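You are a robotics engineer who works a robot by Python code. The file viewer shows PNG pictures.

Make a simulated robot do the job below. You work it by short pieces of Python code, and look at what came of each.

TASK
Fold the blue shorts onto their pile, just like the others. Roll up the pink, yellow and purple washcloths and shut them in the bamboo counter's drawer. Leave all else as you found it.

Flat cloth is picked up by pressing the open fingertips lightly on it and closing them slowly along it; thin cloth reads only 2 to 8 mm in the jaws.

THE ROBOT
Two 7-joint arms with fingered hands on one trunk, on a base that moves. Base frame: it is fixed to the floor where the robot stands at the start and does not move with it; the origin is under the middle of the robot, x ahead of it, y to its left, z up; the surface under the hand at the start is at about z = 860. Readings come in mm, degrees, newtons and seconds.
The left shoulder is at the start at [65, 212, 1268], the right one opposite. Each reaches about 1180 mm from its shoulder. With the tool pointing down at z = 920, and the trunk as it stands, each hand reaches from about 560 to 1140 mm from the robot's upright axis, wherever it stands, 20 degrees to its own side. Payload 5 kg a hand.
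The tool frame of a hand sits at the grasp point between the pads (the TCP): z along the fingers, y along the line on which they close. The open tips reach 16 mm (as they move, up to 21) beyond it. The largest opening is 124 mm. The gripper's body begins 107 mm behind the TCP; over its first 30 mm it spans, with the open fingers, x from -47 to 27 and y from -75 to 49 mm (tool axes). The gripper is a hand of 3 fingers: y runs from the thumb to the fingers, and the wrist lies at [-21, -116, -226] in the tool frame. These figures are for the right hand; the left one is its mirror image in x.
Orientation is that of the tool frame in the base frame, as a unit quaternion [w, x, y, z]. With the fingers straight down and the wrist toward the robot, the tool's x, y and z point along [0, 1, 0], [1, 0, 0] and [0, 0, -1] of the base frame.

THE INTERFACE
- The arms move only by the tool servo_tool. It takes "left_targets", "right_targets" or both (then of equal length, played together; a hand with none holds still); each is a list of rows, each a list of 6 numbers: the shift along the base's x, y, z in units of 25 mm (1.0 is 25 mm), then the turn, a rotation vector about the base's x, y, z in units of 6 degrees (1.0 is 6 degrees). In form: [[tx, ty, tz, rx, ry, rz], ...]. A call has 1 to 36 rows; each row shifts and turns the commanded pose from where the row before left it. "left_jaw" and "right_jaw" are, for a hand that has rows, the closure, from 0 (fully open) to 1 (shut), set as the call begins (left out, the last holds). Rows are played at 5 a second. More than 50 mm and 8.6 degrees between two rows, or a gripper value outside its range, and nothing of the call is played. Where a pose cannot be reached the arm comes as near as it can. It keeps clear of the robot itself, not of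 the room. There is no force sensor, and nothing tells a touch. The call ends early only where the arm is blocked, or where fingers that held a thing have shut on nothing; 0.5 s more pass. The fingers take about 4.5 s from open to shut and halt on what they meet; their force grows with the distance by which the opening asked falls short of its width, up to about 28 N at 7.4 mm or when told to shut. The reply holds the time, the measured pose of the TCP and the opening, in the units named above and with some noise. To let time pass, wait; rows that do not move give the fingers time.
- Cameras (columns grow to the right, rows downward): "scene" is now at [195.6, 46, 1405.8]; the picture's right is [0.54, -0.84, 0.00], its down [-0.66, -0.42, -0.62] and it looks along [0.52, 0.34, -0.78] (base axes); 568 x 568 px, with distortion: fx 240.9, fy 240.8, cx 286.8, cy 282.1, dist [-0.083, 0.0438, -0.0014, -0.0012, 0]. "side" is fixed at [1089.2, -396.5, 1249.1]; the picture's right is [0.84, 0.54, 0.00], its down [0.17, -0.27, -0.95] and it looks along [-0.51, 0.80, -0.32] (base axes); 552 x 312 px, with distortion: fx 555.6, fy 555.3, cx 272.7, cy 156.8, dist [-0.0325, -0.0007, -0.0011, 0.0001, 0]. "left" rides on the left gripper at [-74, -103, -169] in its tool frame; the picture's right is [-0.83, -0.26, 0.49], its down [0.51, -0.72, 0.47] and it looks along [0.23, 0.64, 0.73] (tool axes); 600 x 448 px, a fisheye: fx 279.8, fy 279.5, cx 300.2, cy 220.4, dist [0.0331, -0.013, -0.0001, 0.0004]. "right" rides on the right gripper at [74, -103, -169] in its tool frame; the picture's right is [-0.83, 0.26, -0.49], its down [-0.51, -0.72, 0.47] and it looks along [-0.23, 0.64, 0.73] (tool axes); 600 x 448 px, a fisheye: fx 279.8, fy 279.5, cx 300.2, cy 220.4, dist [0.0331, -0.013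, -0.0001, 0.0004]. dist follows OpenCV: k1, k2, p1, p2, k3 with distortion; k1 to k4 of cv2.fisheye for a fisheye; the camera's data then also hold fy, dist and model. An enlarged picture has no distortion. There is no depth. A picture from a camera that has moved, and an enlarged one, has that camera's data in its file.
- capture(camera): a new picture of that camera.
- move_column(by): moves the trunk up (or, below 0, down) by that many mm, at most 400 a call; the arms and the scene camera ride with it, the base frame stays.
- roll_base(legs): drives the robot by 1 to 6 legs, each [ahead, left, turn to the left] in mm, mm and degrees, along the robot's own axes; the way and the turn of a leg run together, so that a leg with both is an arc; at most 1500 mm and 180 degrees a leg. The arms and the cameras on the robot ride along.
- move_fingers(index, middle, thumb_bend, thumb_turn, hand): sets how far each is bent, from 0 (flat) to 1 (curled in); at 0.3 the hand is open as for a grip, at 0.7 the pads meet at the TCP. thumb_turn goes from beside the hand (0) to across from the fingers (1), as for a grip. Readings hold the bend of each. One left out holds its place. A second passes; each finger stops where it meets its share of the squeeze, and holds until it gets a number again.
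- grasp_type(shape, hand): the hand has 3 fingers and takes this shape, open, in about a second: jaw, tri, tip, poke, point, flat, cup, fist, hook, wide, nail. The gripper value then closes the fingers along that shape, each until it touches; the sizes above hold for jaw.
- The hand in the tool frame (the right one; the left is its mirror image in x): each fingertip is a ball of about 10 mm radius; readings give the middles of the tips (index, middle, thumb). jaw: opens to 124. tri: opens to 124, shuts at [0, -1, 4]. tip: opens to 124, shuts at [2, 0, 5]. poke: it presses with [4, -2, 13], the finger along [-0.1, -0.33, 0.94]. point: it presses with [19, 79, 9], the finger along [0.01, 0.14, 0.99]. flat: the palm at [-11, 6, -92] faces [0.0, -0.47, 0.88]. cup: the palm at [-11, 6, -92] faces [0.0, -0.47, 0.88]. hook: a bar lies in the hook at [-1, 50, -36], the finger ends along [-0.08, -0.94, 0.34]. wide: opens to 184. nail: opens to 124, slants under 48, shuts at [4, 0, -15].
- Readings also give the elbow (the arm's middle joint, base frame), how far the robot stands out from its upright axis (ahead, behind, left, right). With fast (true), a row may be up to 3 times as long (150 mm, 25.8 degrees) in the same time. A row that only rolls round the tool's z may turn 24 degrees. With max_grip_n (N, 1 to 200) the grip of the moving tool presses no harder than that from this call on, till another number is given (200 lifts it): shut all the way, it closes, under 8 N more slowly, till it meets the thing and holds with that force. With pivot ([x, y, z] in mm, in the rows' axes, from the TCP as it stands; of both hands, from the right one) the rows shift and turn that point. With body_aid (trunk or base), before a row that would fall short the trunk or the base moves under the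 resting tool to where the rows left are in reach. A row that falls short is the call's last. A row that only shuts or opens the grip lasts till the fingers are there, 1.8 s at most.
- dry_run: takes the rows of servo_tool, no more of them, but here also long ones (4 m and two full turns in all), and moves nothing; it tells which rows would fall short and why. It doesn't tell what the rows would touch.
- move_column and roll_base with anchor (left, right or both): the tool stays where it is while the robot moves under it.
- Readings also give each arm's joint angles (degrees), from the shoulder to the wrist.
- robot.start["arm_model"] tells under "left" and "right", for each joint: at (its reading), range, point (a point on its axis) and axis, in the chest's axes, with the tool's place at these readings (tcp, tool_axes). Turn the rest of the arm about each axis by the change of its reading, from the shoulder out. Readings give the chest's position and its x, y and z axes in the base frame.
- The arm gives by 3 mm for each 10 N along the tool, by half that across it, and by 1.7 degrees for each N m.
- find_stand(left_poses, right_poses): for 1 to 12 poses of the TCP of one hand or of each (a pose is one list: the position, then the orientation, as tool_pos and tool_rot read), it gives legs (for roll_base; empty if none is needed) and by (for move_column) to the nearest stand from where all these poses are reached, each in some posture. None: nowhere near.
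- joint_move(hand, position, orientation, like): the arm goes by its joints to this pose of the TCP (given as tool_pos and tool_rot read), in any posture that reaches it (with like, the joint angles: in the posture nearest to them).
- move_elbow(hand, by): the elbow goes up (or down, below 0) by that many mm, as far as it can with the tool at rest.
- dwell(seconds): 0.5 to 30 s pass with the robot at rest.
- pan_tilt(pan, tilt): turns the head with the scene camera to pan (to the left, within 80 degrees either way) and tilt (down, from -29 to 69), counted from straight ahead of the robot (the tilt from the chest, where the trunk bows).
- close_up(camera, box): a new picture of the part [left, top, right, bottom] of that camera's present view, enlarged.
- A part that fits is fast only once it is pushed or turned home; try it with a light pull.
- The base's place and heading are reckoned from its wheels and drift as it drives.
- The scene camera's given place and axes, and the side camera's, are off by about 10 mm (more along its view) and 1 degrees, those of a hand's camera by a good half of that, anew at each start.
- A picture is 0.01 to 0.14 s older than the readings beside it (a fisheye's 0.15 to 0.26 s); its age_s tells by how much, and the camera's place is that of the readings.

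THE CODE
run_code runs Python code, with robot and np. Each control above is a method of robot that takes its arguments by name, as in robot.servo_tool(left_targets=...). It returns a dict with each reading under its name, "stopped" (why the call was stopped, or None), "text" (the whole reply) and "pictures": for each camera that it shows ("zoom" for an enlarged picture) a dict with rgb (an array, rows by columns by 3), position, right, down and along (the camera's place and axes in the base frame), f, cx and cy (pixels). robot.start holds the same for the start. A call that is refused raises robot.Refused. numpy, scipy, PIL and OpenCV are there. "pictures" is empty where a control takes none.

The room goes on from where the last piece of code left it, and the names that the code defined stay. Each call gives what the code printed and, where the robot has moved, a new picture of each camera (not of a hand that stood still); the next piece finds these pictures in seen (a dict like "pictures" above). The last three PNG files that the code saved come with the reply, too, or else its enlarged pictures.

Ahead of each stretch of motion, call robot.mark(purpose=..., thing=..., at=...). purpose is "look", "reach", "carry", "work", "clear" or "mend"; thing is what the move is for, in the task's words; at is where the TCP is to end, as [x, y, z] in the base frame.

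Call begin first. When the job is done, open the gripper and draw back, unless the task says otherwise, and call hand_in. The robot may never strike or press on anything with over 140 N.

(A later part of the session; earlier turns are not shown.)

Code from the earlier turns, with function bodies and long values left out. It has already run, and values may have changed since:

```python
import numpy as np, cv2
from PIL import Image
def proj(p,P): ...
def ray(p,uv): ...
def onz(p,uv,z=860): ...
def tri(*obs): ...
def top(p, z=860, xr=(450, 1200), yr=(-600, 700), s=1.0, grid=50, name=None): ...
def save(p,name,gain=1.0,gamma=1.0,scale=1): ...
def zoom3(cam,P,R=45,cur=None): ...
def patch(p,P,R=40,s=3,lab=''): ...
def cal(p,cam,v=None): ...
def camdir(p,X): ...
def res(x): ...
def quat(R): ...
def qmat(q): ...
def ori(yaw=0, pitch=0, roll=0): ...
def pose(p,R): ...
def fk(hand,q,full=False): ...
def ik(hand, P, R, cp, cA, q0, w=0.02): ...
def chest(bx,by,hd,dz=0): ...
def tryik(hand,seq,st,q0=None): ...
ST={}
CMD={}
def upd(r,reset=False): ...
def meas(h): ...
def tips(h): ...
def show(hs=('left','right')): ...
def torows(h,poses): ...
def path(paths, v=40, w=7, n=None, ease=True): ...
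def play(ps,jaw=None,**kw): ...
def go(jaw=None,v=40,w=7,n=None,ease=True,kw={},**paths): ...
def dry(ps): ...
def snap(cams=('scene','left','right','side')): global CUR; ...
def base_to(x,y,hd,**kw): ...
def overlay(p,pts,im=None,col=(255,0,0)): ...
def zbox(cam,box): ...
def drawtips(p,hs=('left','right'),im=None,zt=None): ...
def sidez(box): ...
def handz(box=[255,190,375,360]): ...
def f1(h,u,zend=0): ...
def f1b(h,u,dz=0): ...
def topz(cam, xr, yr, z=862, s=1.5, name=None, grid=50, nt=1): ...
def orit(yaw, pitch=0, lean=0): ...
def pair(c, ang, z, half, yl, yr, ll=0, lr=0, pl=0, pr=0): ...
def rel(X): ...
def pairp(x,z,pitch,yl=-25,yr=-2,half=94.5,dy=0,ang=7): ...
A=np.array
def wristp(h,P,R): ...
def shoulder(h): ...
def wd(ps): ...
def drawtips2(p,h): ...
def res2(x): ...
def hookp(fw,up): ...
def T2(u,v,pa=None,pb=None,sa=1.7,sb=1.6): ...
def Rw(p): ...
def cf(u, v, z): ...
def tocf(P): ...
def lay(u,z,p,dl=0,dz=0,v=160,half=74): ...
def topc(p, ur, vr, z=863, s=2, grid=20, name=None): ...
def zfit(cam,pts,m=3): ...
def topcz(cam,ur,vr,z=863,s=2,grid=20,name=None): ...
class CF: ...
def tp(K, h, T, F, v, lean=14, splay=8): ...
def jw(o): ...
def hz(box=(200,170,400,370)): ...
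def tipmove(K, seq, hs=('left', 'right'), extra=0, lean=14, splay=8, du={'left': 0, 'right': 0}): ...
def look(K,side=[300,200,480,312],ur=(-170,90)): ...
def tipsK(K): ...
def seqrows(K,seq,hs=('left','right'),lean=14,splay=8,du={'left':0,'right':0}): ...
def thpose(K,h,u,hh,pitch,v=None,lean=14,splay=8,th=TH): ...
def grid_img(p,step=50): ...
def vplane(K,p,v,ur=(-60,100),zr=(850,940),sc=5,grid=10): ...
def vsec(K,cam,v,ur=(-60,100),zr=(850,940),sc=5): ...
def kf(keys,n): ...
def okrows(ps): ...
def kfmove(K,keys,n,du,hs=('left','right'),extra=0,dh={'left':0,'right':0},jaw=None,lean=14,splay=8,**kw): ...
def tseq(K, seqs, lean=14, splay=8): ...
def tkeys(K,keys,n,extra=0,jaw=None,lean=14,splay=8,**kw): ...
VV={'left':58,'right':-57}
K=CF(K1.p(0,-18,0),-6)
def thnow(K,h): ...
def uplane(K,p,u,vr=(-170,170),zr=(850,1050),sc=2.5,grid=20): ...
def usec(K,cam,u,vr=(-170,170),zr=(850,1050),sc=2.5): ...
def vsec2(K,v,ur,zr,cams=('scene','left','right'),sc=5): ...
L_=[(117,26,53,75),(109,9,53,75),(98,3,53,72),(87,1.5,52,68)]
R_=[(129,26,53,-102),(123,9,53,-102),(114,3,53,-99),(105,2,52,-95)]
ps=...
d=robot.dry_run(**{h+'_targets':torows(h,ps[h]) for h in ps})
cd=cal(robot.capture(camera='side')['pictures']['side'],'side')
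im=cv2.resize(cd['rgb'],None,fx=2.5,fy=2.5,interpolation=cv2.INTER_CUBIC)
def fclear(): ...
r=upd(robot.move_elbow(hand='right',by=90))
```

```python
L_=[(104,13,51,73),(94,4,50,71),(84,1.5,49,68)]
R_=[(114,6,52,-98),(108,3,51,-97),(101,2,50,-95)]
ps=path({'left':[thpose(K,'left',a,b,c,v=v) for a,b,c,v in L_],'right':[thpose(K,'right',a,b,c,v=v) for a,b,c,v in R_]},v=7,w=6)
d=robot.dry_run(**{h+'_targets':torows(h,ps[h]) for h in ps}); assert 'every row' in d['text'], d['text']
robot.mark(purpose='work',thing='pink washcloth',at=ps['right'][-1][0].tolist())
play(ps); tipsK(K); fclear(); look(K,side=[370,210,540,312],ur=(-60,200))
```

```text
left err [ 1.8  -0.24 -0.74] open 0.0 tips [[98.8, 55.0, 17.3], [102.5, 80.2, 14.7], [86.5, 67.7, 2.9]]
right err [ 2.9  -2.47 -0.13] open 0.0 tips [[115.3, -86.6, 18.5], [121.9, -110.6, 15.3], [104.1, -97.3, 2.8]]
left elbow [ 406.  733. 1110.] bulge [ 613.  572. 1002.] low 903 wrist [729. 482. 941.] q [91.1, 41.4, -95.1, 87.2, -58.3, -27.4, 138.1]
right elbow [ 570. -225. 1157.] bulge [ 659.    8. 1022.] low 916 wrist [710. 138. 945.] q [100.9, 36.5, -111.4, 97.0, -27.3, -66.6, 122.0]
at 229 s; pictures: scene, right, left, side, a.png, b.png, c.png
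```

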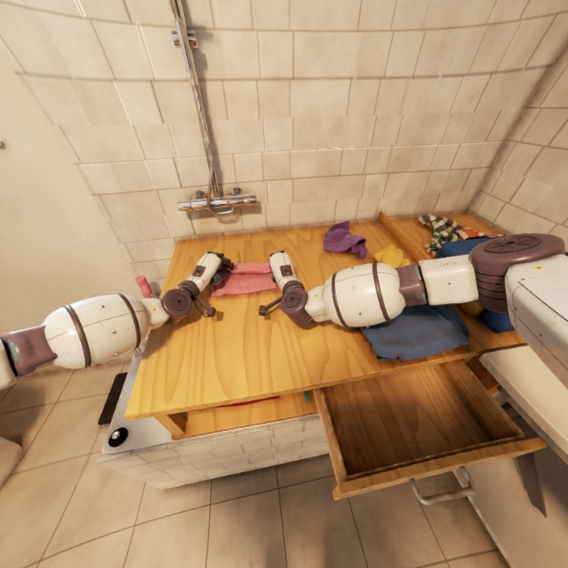

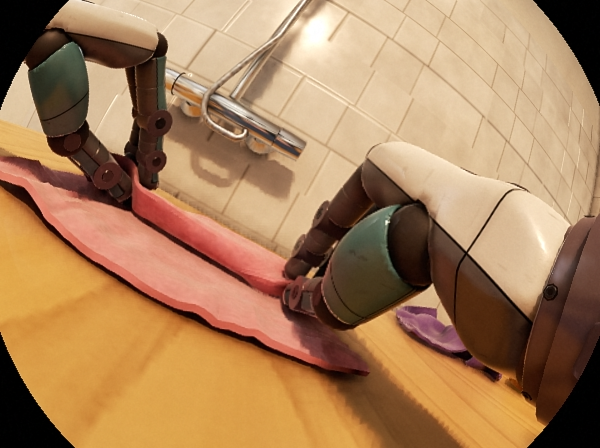

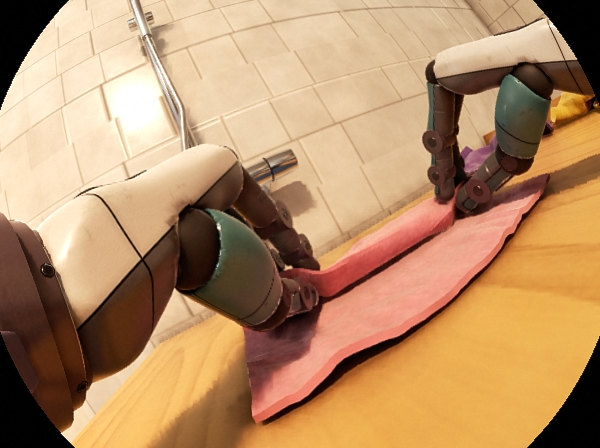

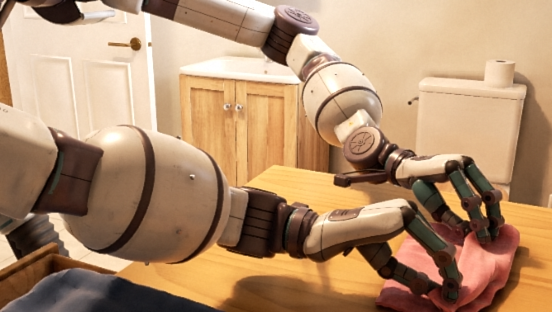

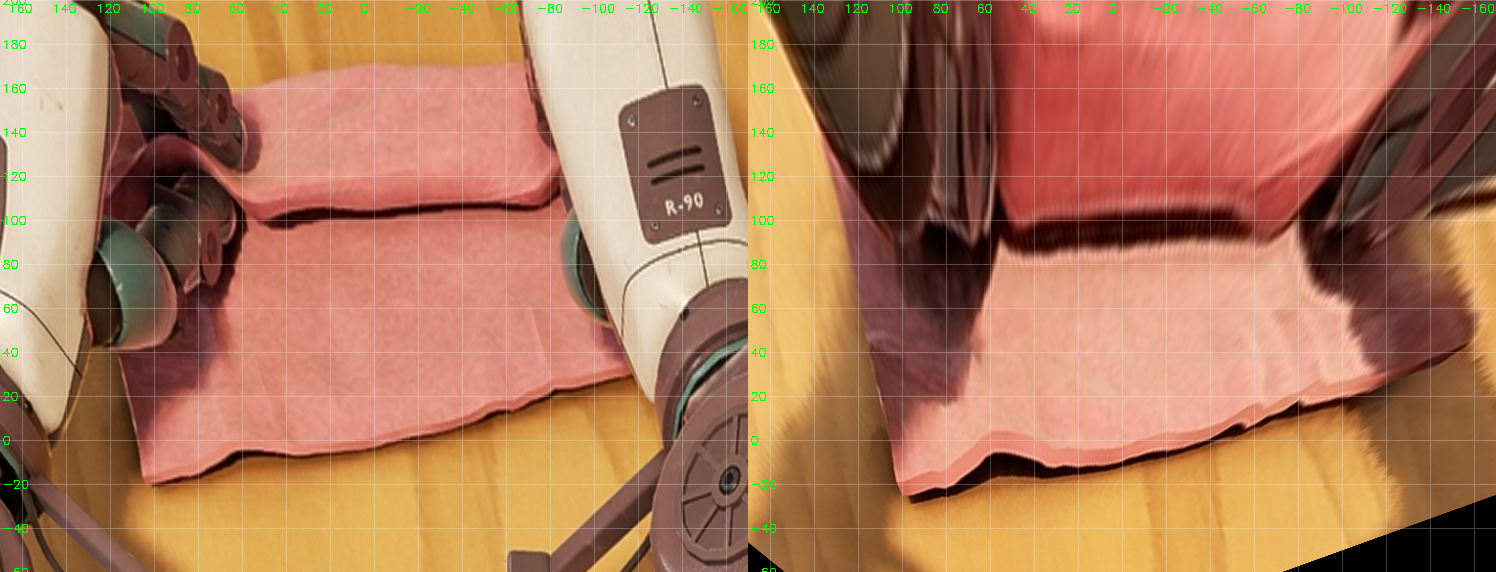

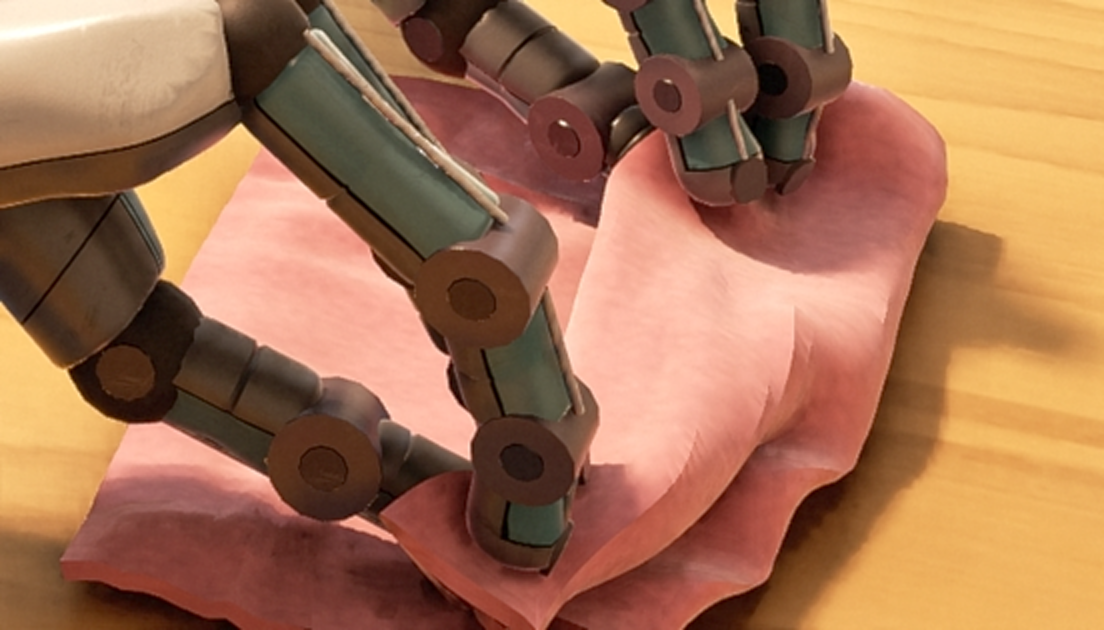

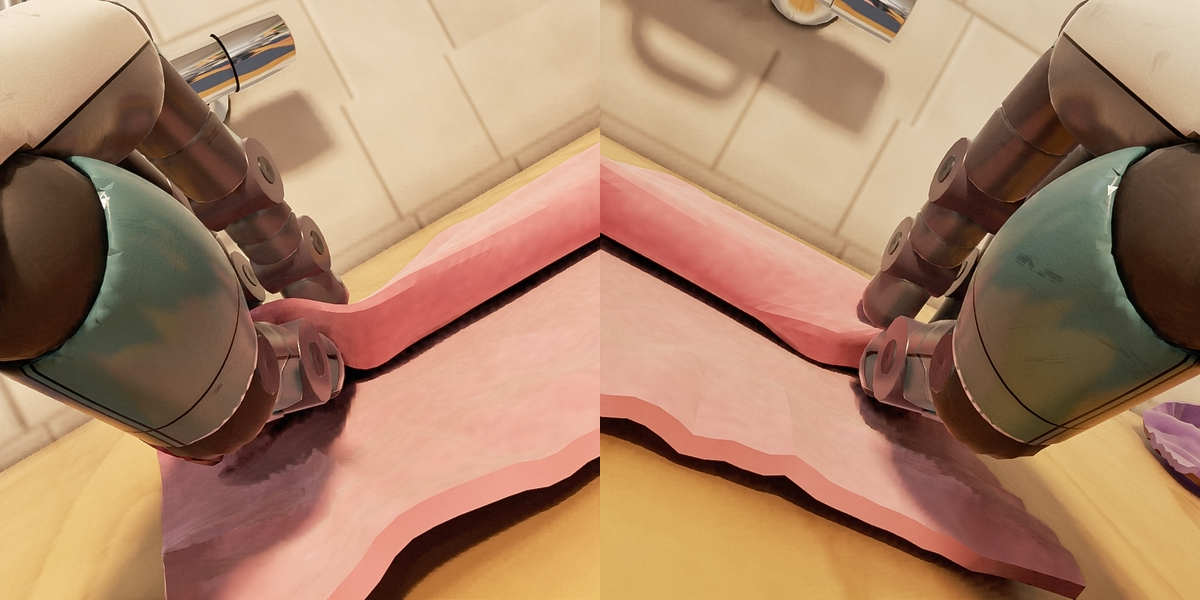

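```python
robot.mark(purpose='work',thing='pink washcloth',at=K.p(95,-80,975).tolist())
P,R=CMD['right']
play({'right':[(P+[0,0,z],R) for z in (1,2.5,4,5)]},jaw={'right':jw(16)})
P,R=CMD['right']
ps=path({'right':[(P-K.u*10+[0,0,7],K.R('right',44)),(P-K.u*16+[0,0,30],K.R('right',37,10,9)),(K.p(85,-75,965),K.R('right',30,0,10))]},v=18,w=6)
d=robot.dry_run(right_targets=torows('right',ps['right'])); assert 'every row' in d['text'], d['text']
play(ps,jaw={'right':jw(30)})
r=upd(robot.grasp_type(shape='flat',hand='right')); show(['right']); fclear()
look(K,side=[330,120,552,312],ur=(-60,200))
```

```text
t 233.0 stopped None base [58.7, 182.7, 7.5] chest [106.4, 188.7, 1273.9]
right [931.7 223.6 965.4] err [ 2.18 -2.48  0.4 ] rot err [-0.24  0.05 -0.04] open 118.9 bend [0.03, 0.02, 0.33, 0.16] 
   tips [[15.8, 115.8, -28.1], [-14.8, 126.8, -20.3], [57.7, 65.2, -56.0]] world [[1017.4, 250.7, 1045.2], [1032.2, 220.8, 1046.6], [957.8, 289.7, 1040.7]] 
   q [115.1, 32.7, -110.0, 102.5, 14.7, -71.4, 97.9] elbow [598.0, -193.9, 1255.3]
left elbow [ 406.  733. 1110.] bulge [ 613.  573. 1002.] low 903 wrist [729. 482. 941.] q [91.2, 41.5, -95.1, 87.3, -58.1, -27.3, 137.9]
right elbow [ 598. -194. 1255.] bulge [ 676.   62. 1160.] low 1064 wrist [ 720.  206. 1106.] q [115.1, 32.7, -110.0, 102.5, 14.7, -71.4, 97.9]
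at 233 s; pictures: scene, right, side, a.png, b.png, c.png
```

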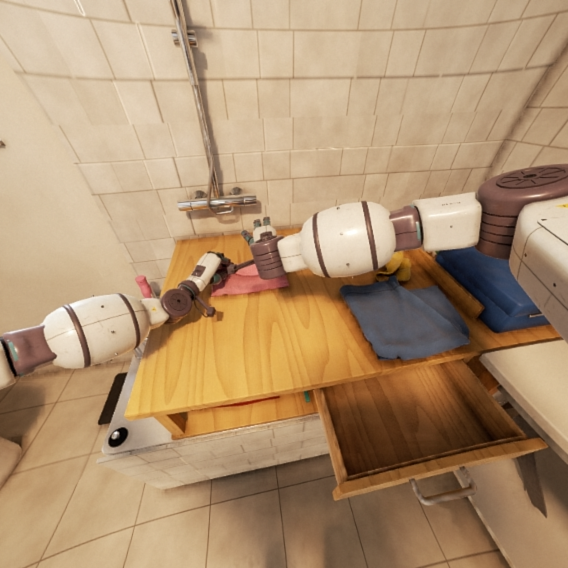

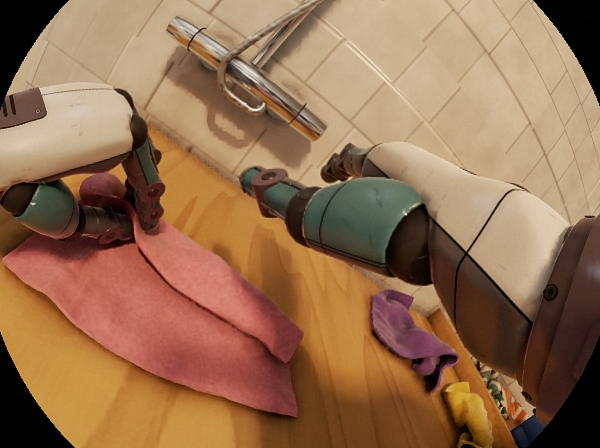

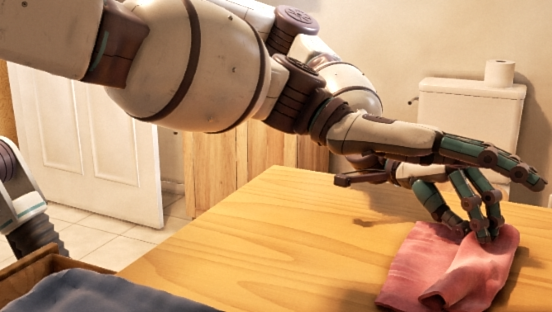

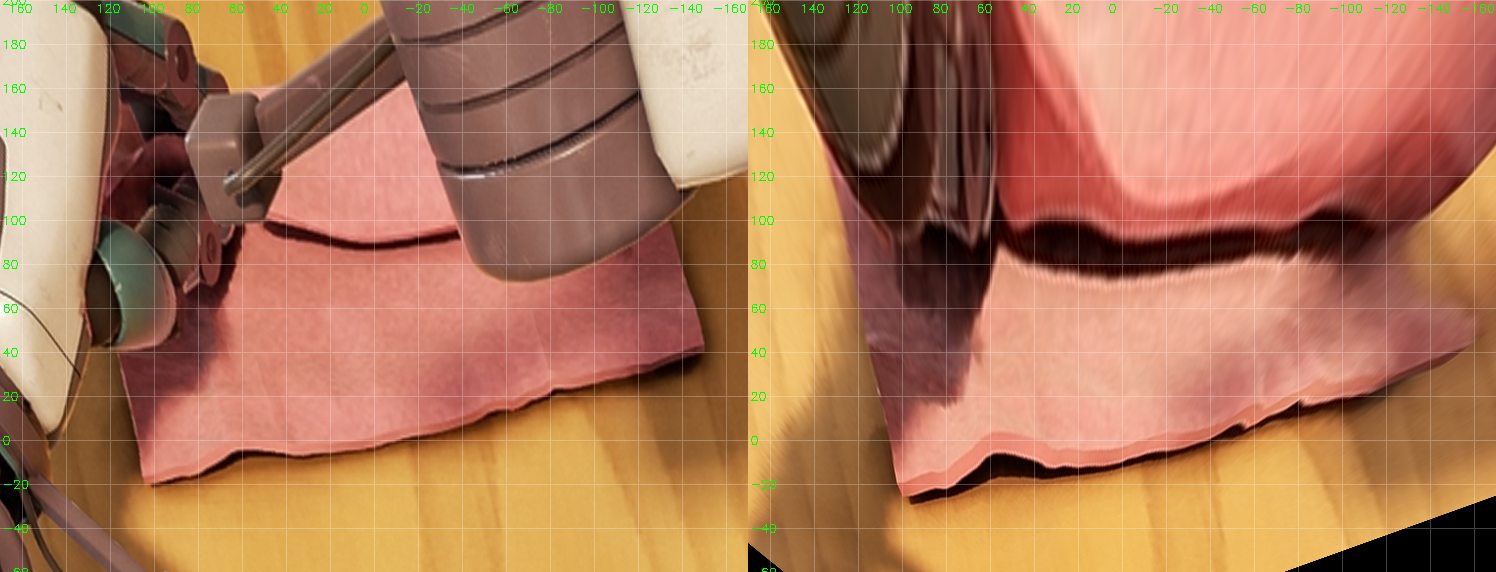

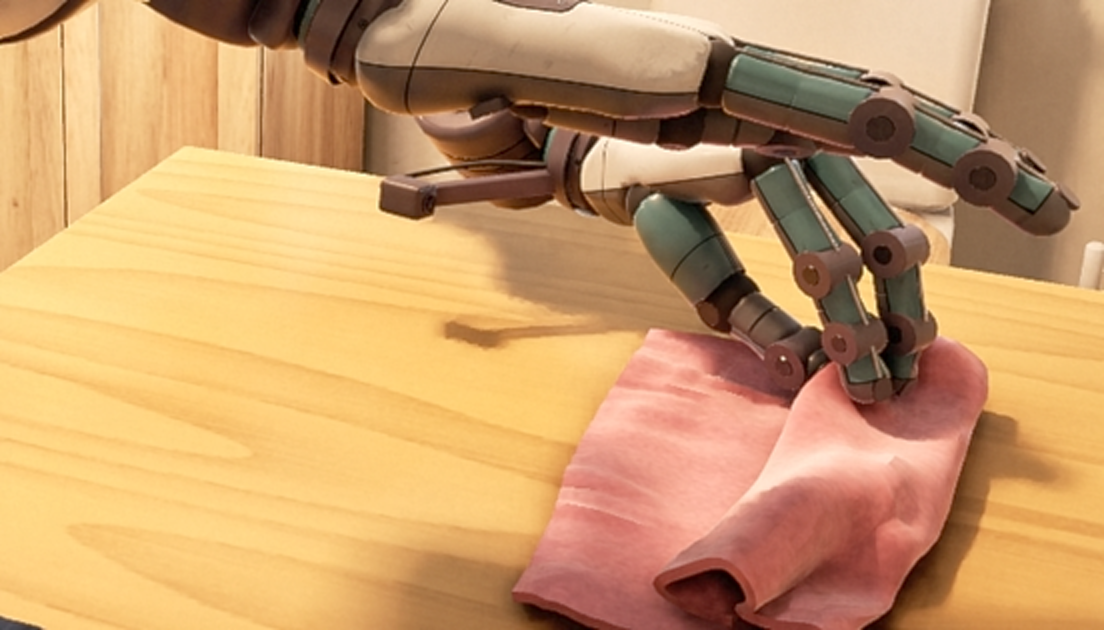

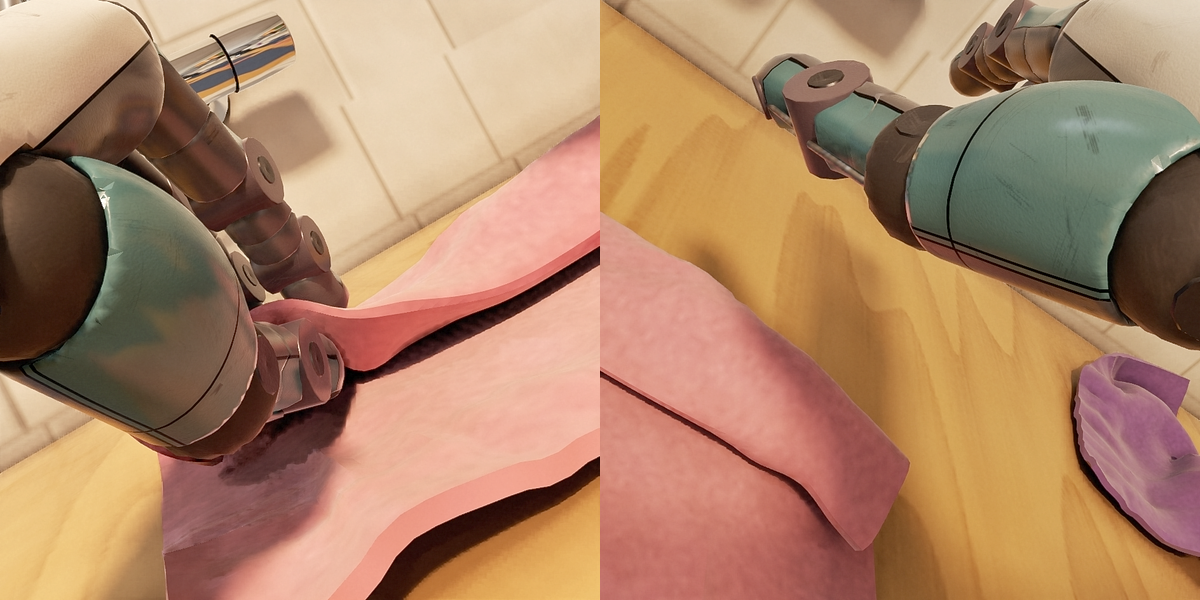

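```python
KH=CF(tips('right')[1]*[1,1,0],K.yaw+10)
Image.fromarray(vsec(KH,'side',0,(-300,40),(990,1130),sc=4)).save('a.png')
a=K.top('right',ur=(-40,190),vr=(-180,150),z=880,sc=2.4); b=K.top('side',ur=(-40,190),vr=(-180,150),z=880,sc=2.4)
Image.fromarray(np.hstack([a,b])).save('b.png')
Image.fromarray(np.vstack([vsec2(K,-45,(70,170),(850,920),cams=('side','left','right'),sc=4.5),vsec2(K,10,(70,170),(850,920),cams=('side','left','right'),sc=4.5)])).save('c.png')
print(KH.inv(tips('right')), KH.inv(meas('right')[0]))
```

```text
[[ -12.7   30.9 1045.2]
 [   0.     0.  1046.6]
 [ -69.5   73.9 1040.7]] [-100.1    9.8  965.4]
at 233 s; pictures: a.png, b.png, c.png
```

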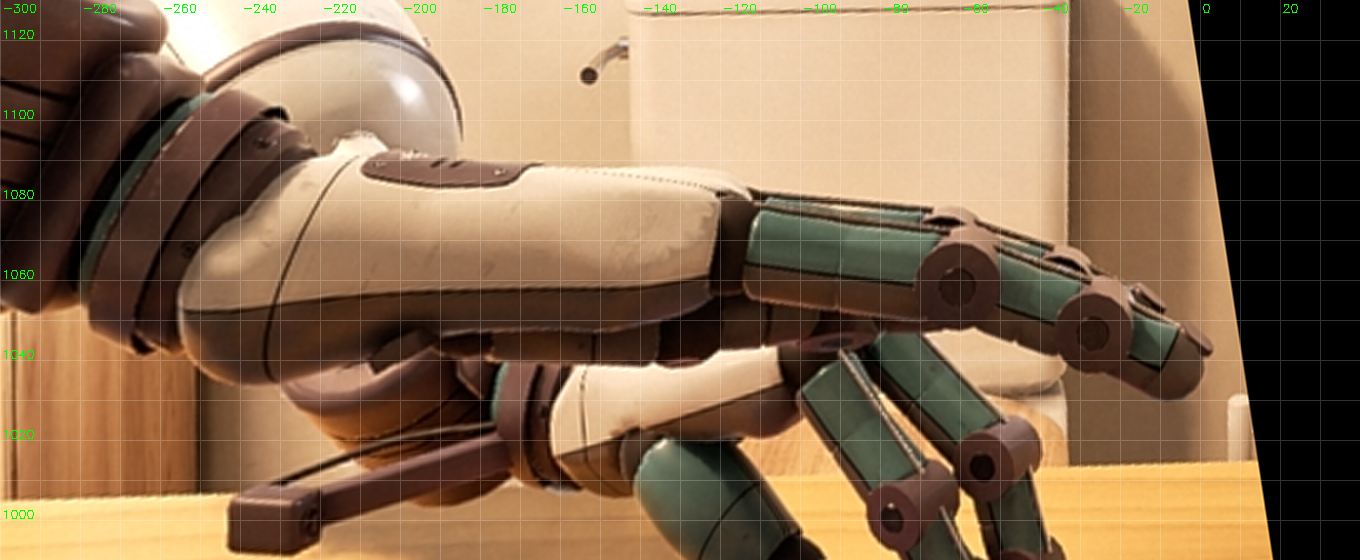

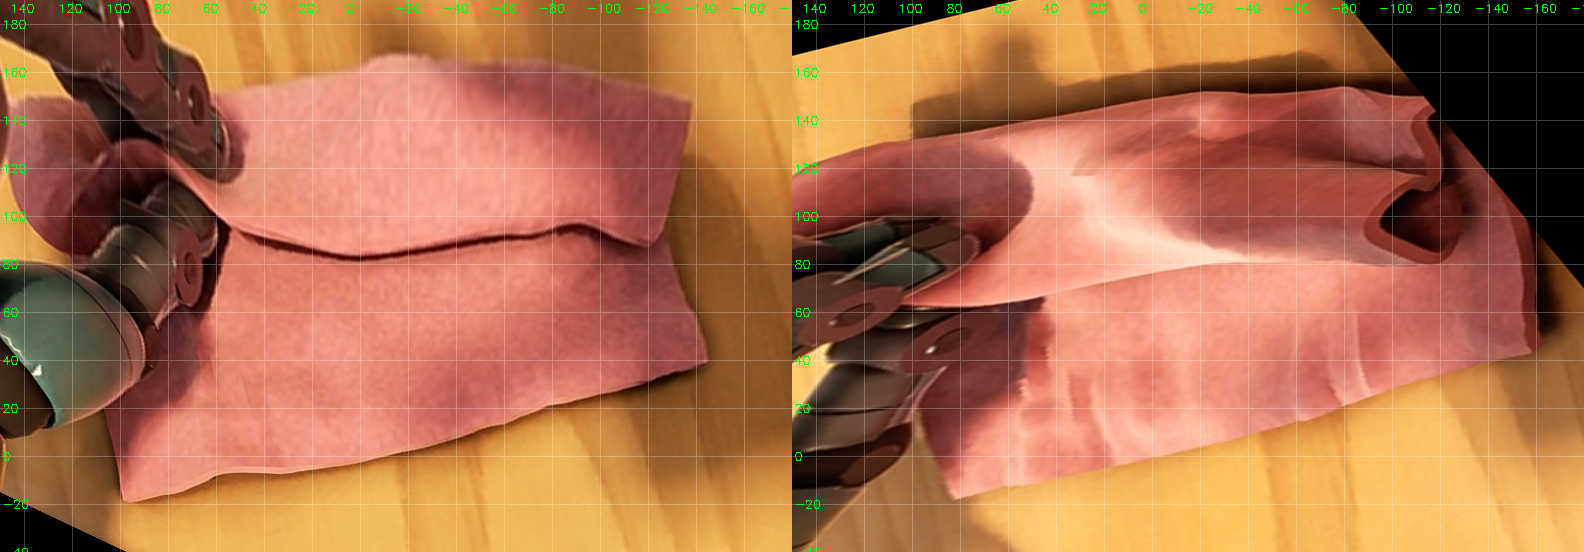

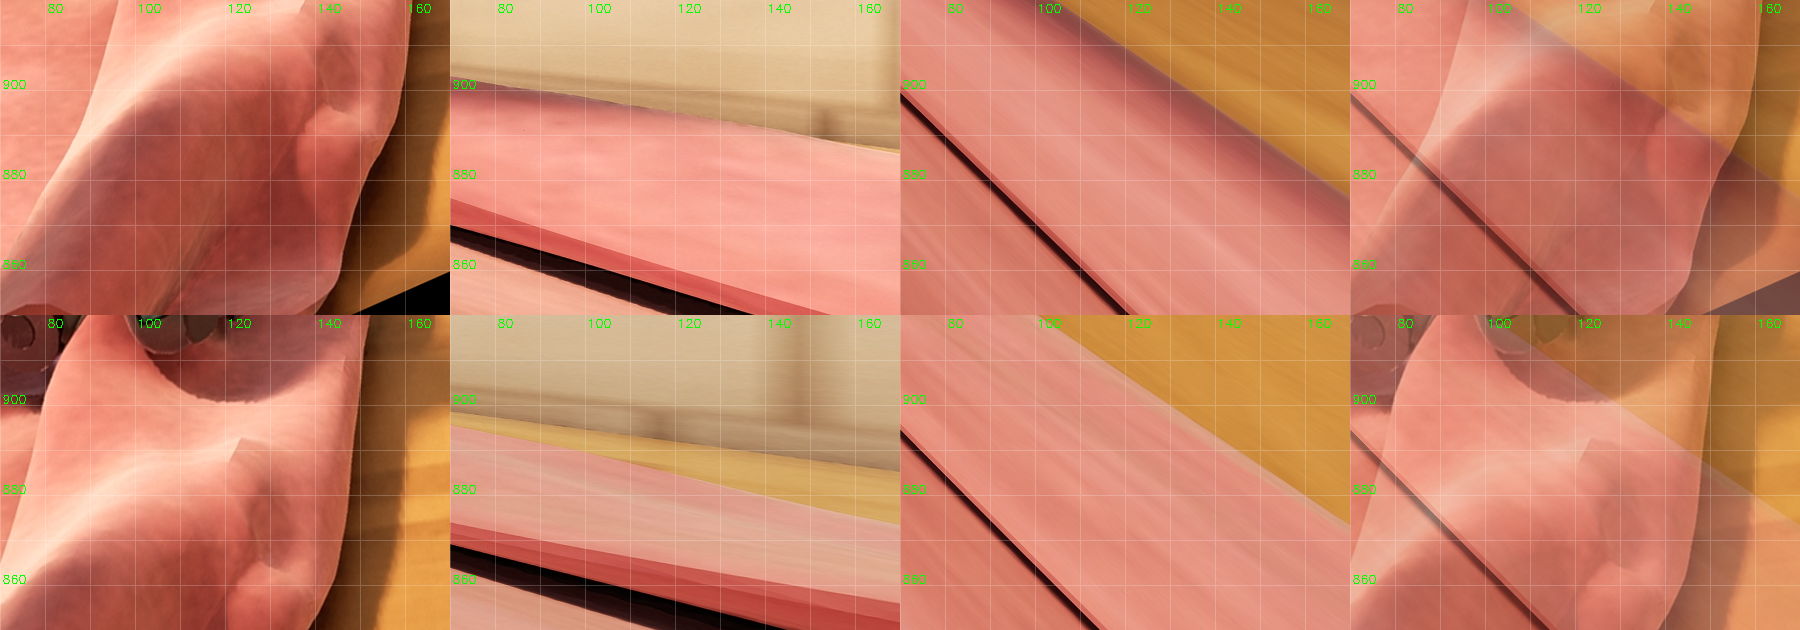

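```python
robot.mark(purpose='reach',thing='pink washcloth',at=K.p(85,-75,810).tolist())
r=upd(robot.move_fingers(hand='right',thumb_turn=0.0,index=0.0,middle=0.0)); print(ST['right_fingertips'],ST['right_bend'])
DZ={'left':0.0,'right':6.3}
MT={'right':A(ST['right_fingertips'][1])}; MT['left']=MT['right']*[-1,1,1]
def flatp(K,h,u,v,z,pitch=27,splay=10,lean=0):
    # pose that puts the middle fingertip's centre at (u,v,true z)
    R=K.R(h,pitch,lean,splay); return (K.p(u,v,z+DZ[h])-R@MT[h],R)
print(K.inv(tips('right')))
ps=path({'right':[flatp(K,'right',188,-76,960,28),flatp(K,'right',190,-74,905)]},v=25,w=6)
d=robot.dry_run(right_targets=torows('right',ps['right'])); assert 'every row' in d['text'], d['text']
play(ps); fclear(); print(K.inv(tips('right')), ST['right_bend']); look(K,side=[300,170,552,312],ur=(-60,200))
```

```text
[[16.2, 119.0, -29.0], [-15.4, 130.8, -23.2], [52.0, 68.5, -57.8]] [0.0, 0.0, 0.32, 0.0]
[[ 172.2  -40.2 1047.2]
 [ 189.9  -69.2 1050.9]
 [ 109.3  -13.7 1044. ]]
left elbow [ 406.  733. 1110.] bulge [ 613.  572. 1002.] low 902 wrist [729. 482. 941.] q [91.0, 41.4, -95.1, 87.1, -58.4, -27.3, 138.2]
right elbow [ 597. -175. 1183.] bulge [ 679.   64. 1055.] low 950 wrist [725. 199. 982.] q [105.3, 30.1, -112.6, 94.6, 7.6, -66.8, 103.5]
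[[174.7 -47.2 908.7]
 [192.5 -76.3 911.5]
 [111.8 -20.6 908.7]] [0.0, 0.0, 0.32, 0.0]
at 236 s; pictures: scene, right, side, a.png, b.png, c.png
```

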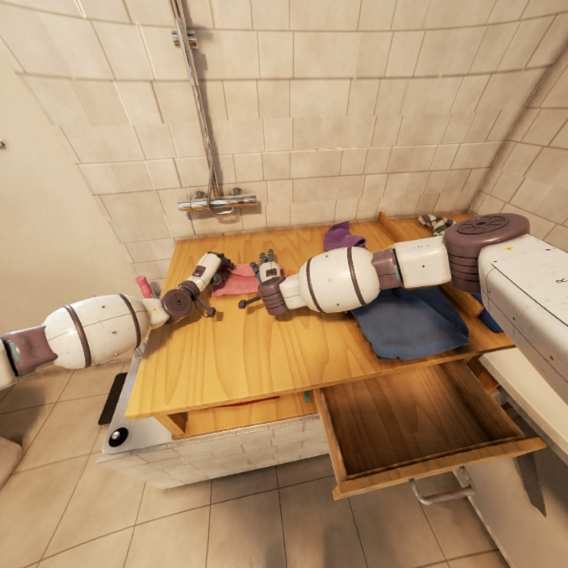

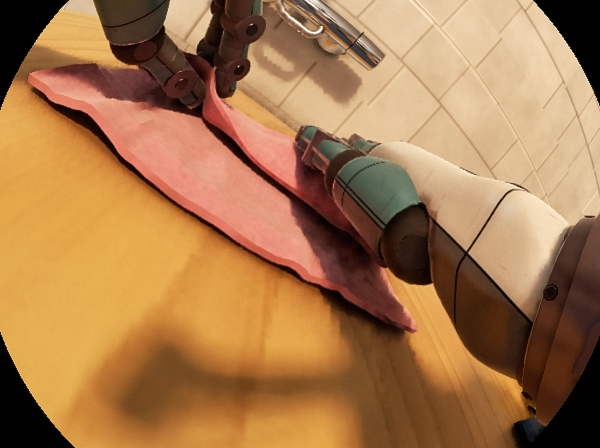

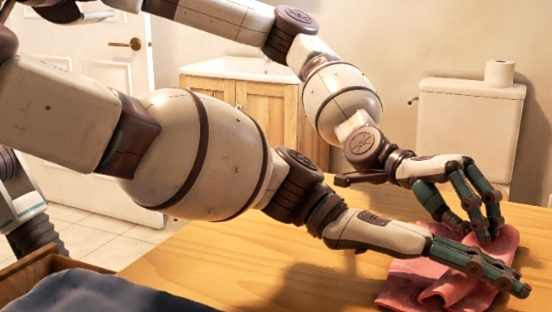

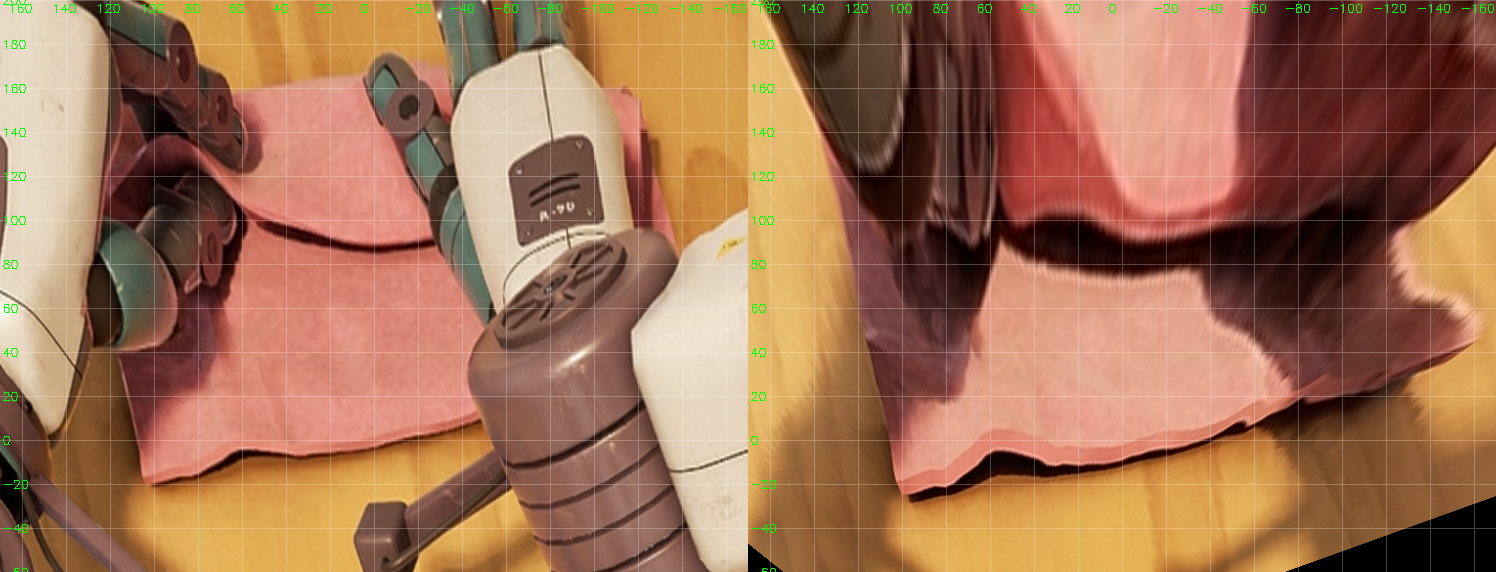

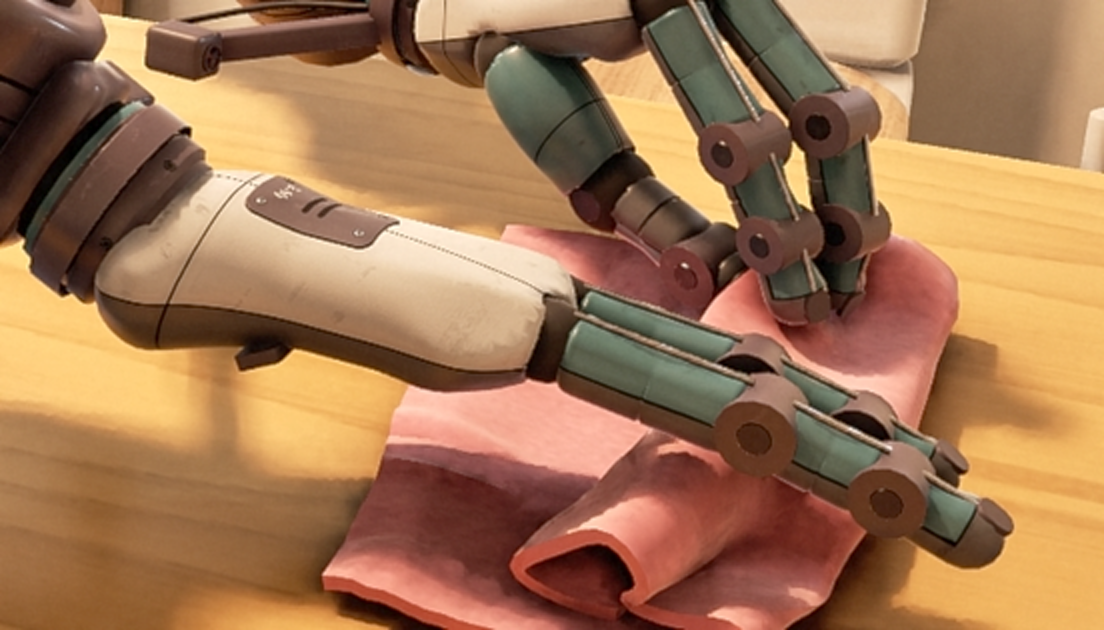

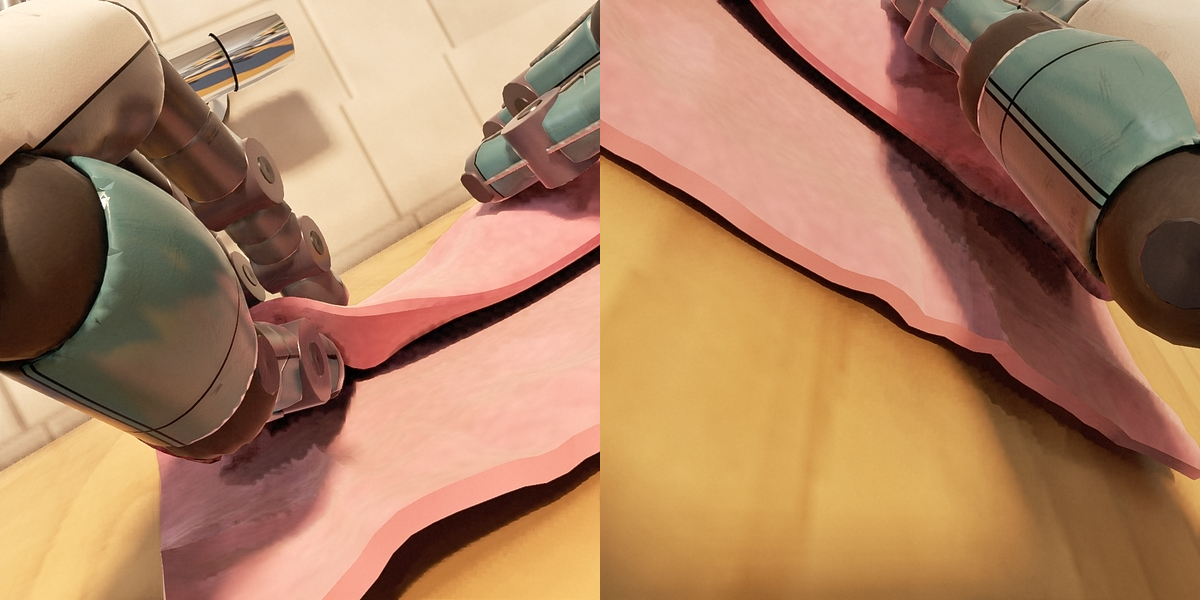

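```python
def dgo(paths,v=25,w=6,jaw=None,**kw):
    ps=path(paths,v=v,w=w)
    if len(next(iter(ps.values())))<=36:
        d=robot.dry_run(**{h+'_targets':torows(h,ps[h]) for h in ps}); assert 'every row' in d['text'], d['text']
    return play(ps,jaw=jaw,**kw)
robot.mark(purpose='reach',thing='pink washcloth',at=flatp(K,'right',233,-90,897)[0].tolist())
dgo({'right':[flatp(K,'right',200,-78,916),flatp(K,'right',228,-88,915),flatp(K,'right',231,-89,897)]},v=15)
robot.mark(purpose='work',thing='pink washcloth',at=K.p(85,70,935).tolist())
P,R=CMD['left']
play({'left':[(P+[0,0,z],R) for z in (1,2.5,4,5)]},jaw={'left':jw(16)})
P,R=CMD['left']
dgo({'left':[(P-K.u*10+[0,0,7],K.R('left',43)),(P-K.u*16+[0,0,28],K.R('left',36,10,9)),(K.p(95,78,945),K.R('left',27,0,10))]},v=18,jaw={'left':jw(30)})
r=upd(robot.grasp_type(shape='flat',hand='left')); r=upd(robot.move_fingers(hand='left',thumb_turn=0.0,index=0.0,middle=0.0)); print(ST['left_fingertips']); fclear()
look(K,side=[330,170,552,312],ur=(-60,200))
```

```text
[[-16.7, 119.1, -29.2], [15.0, 130.8, -24.2], [-51.0, 68.8, -58.0]]
left elbow [ 476.  690. 1323.] bulge [ 658.  529. 1177.] low 1069 wrist [ 761.  439. 1095.] q [125.4, 33.3, -127.7, 92.8, 7.1, -30.0, 103.8]
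right elbow [ 597. -174. 1181.] bulge [ 704.   53. 1049.] low 944 wrist [764. 180. 974.] q [105.0, 30.0, -112.5, 88.6, 7.7, -61.1, 102.7]
at 244 s; pictures: scene, right, left, side, a.png, b.png, c.png
```

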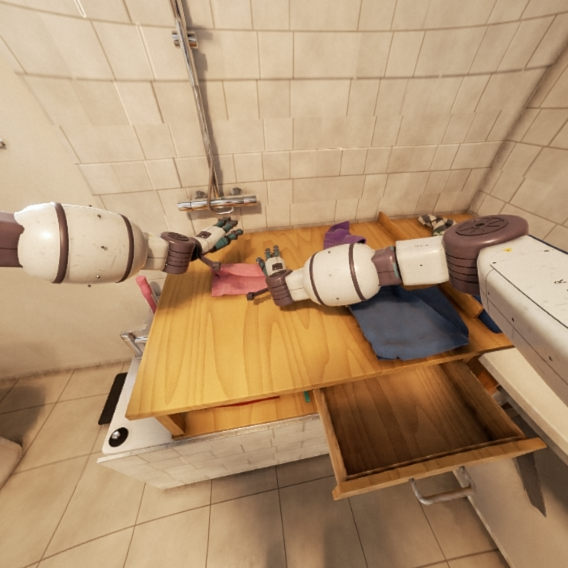

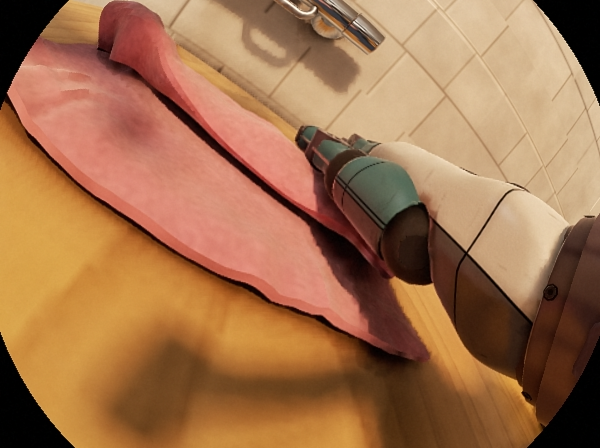

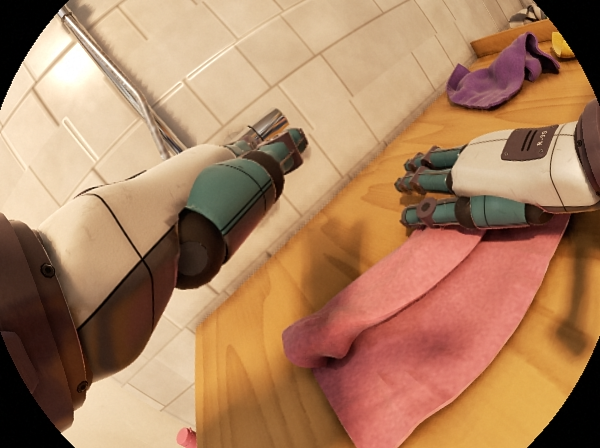

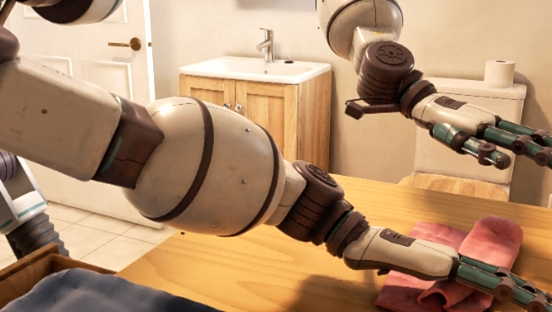

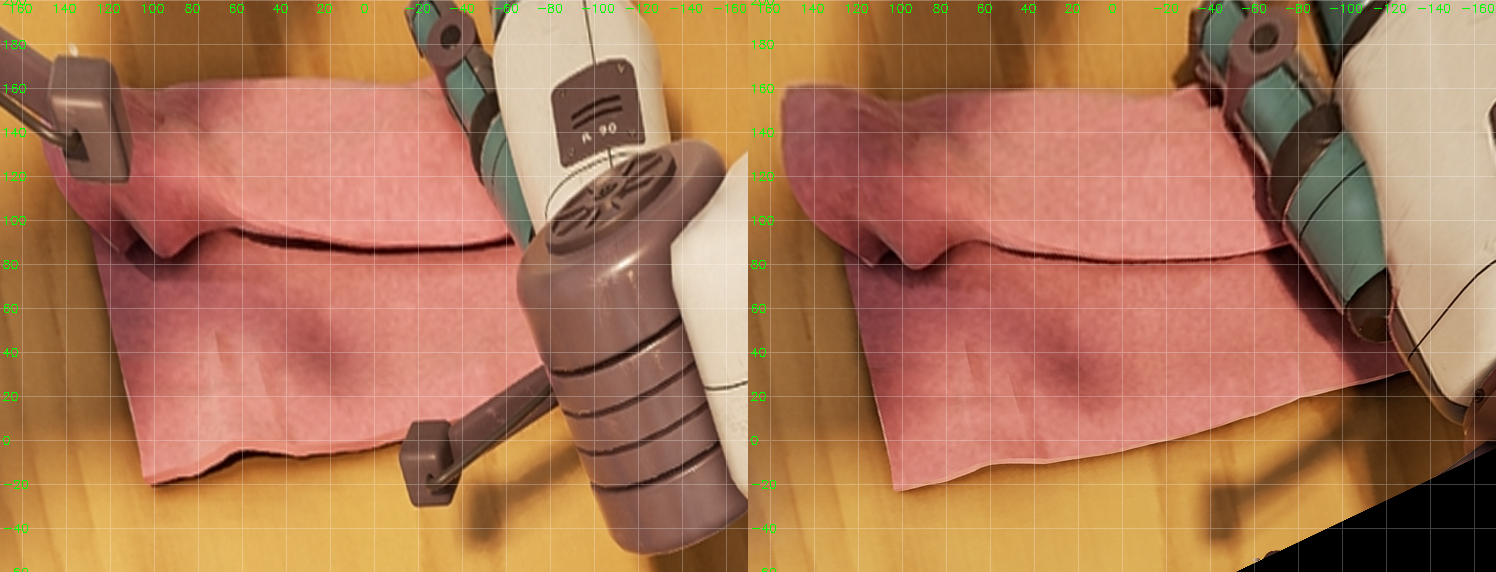

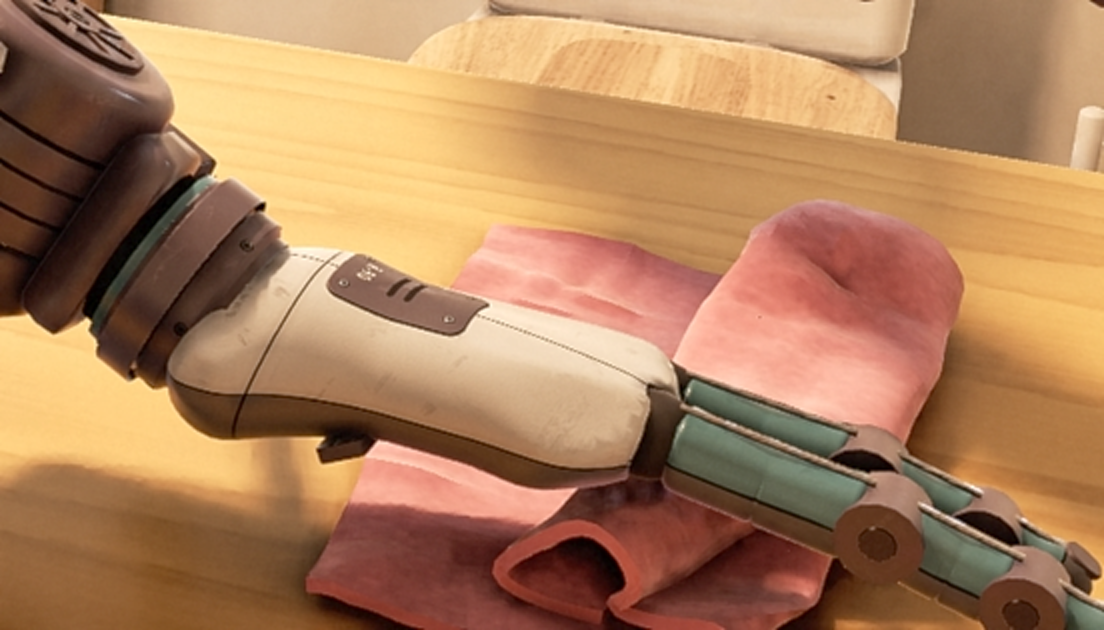

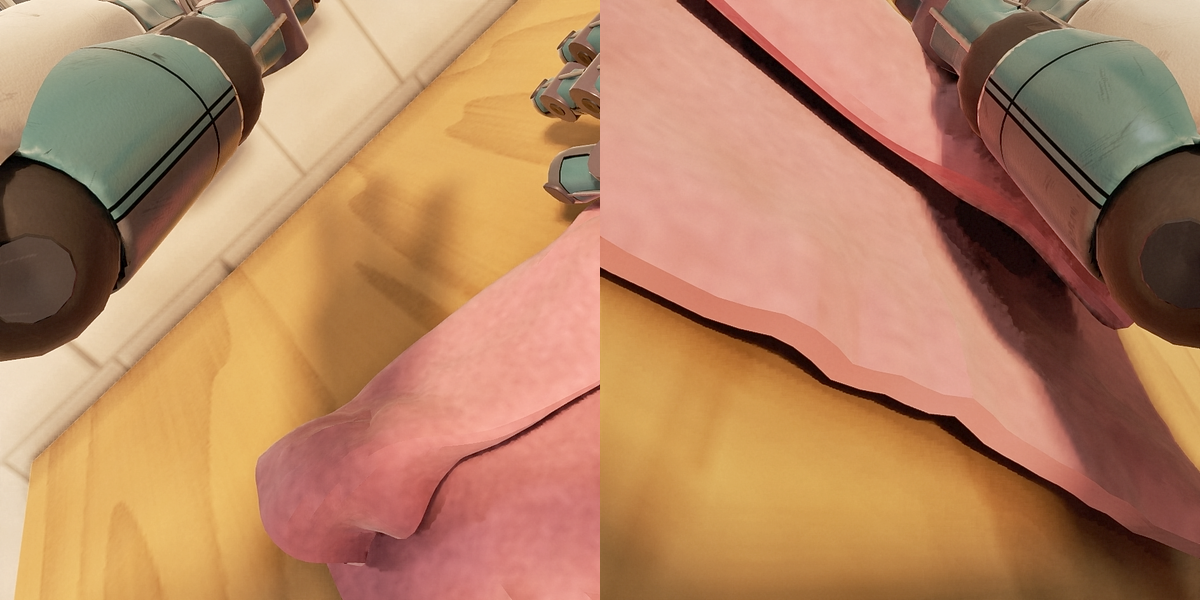

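```python
save(zbox('right',[70,0,260,150]),'a.png',gamma=0.55,scale=2)
save(zbox('left',[270,280,420,400]),'b.png',gamma=0.6,scale=2)
save(zbox('right',[230,120,420,300]),'c.png',gamma=0.55,scale=1.6)
```

```text
at 244 s; pictures: a.png, b.png, c.png
```

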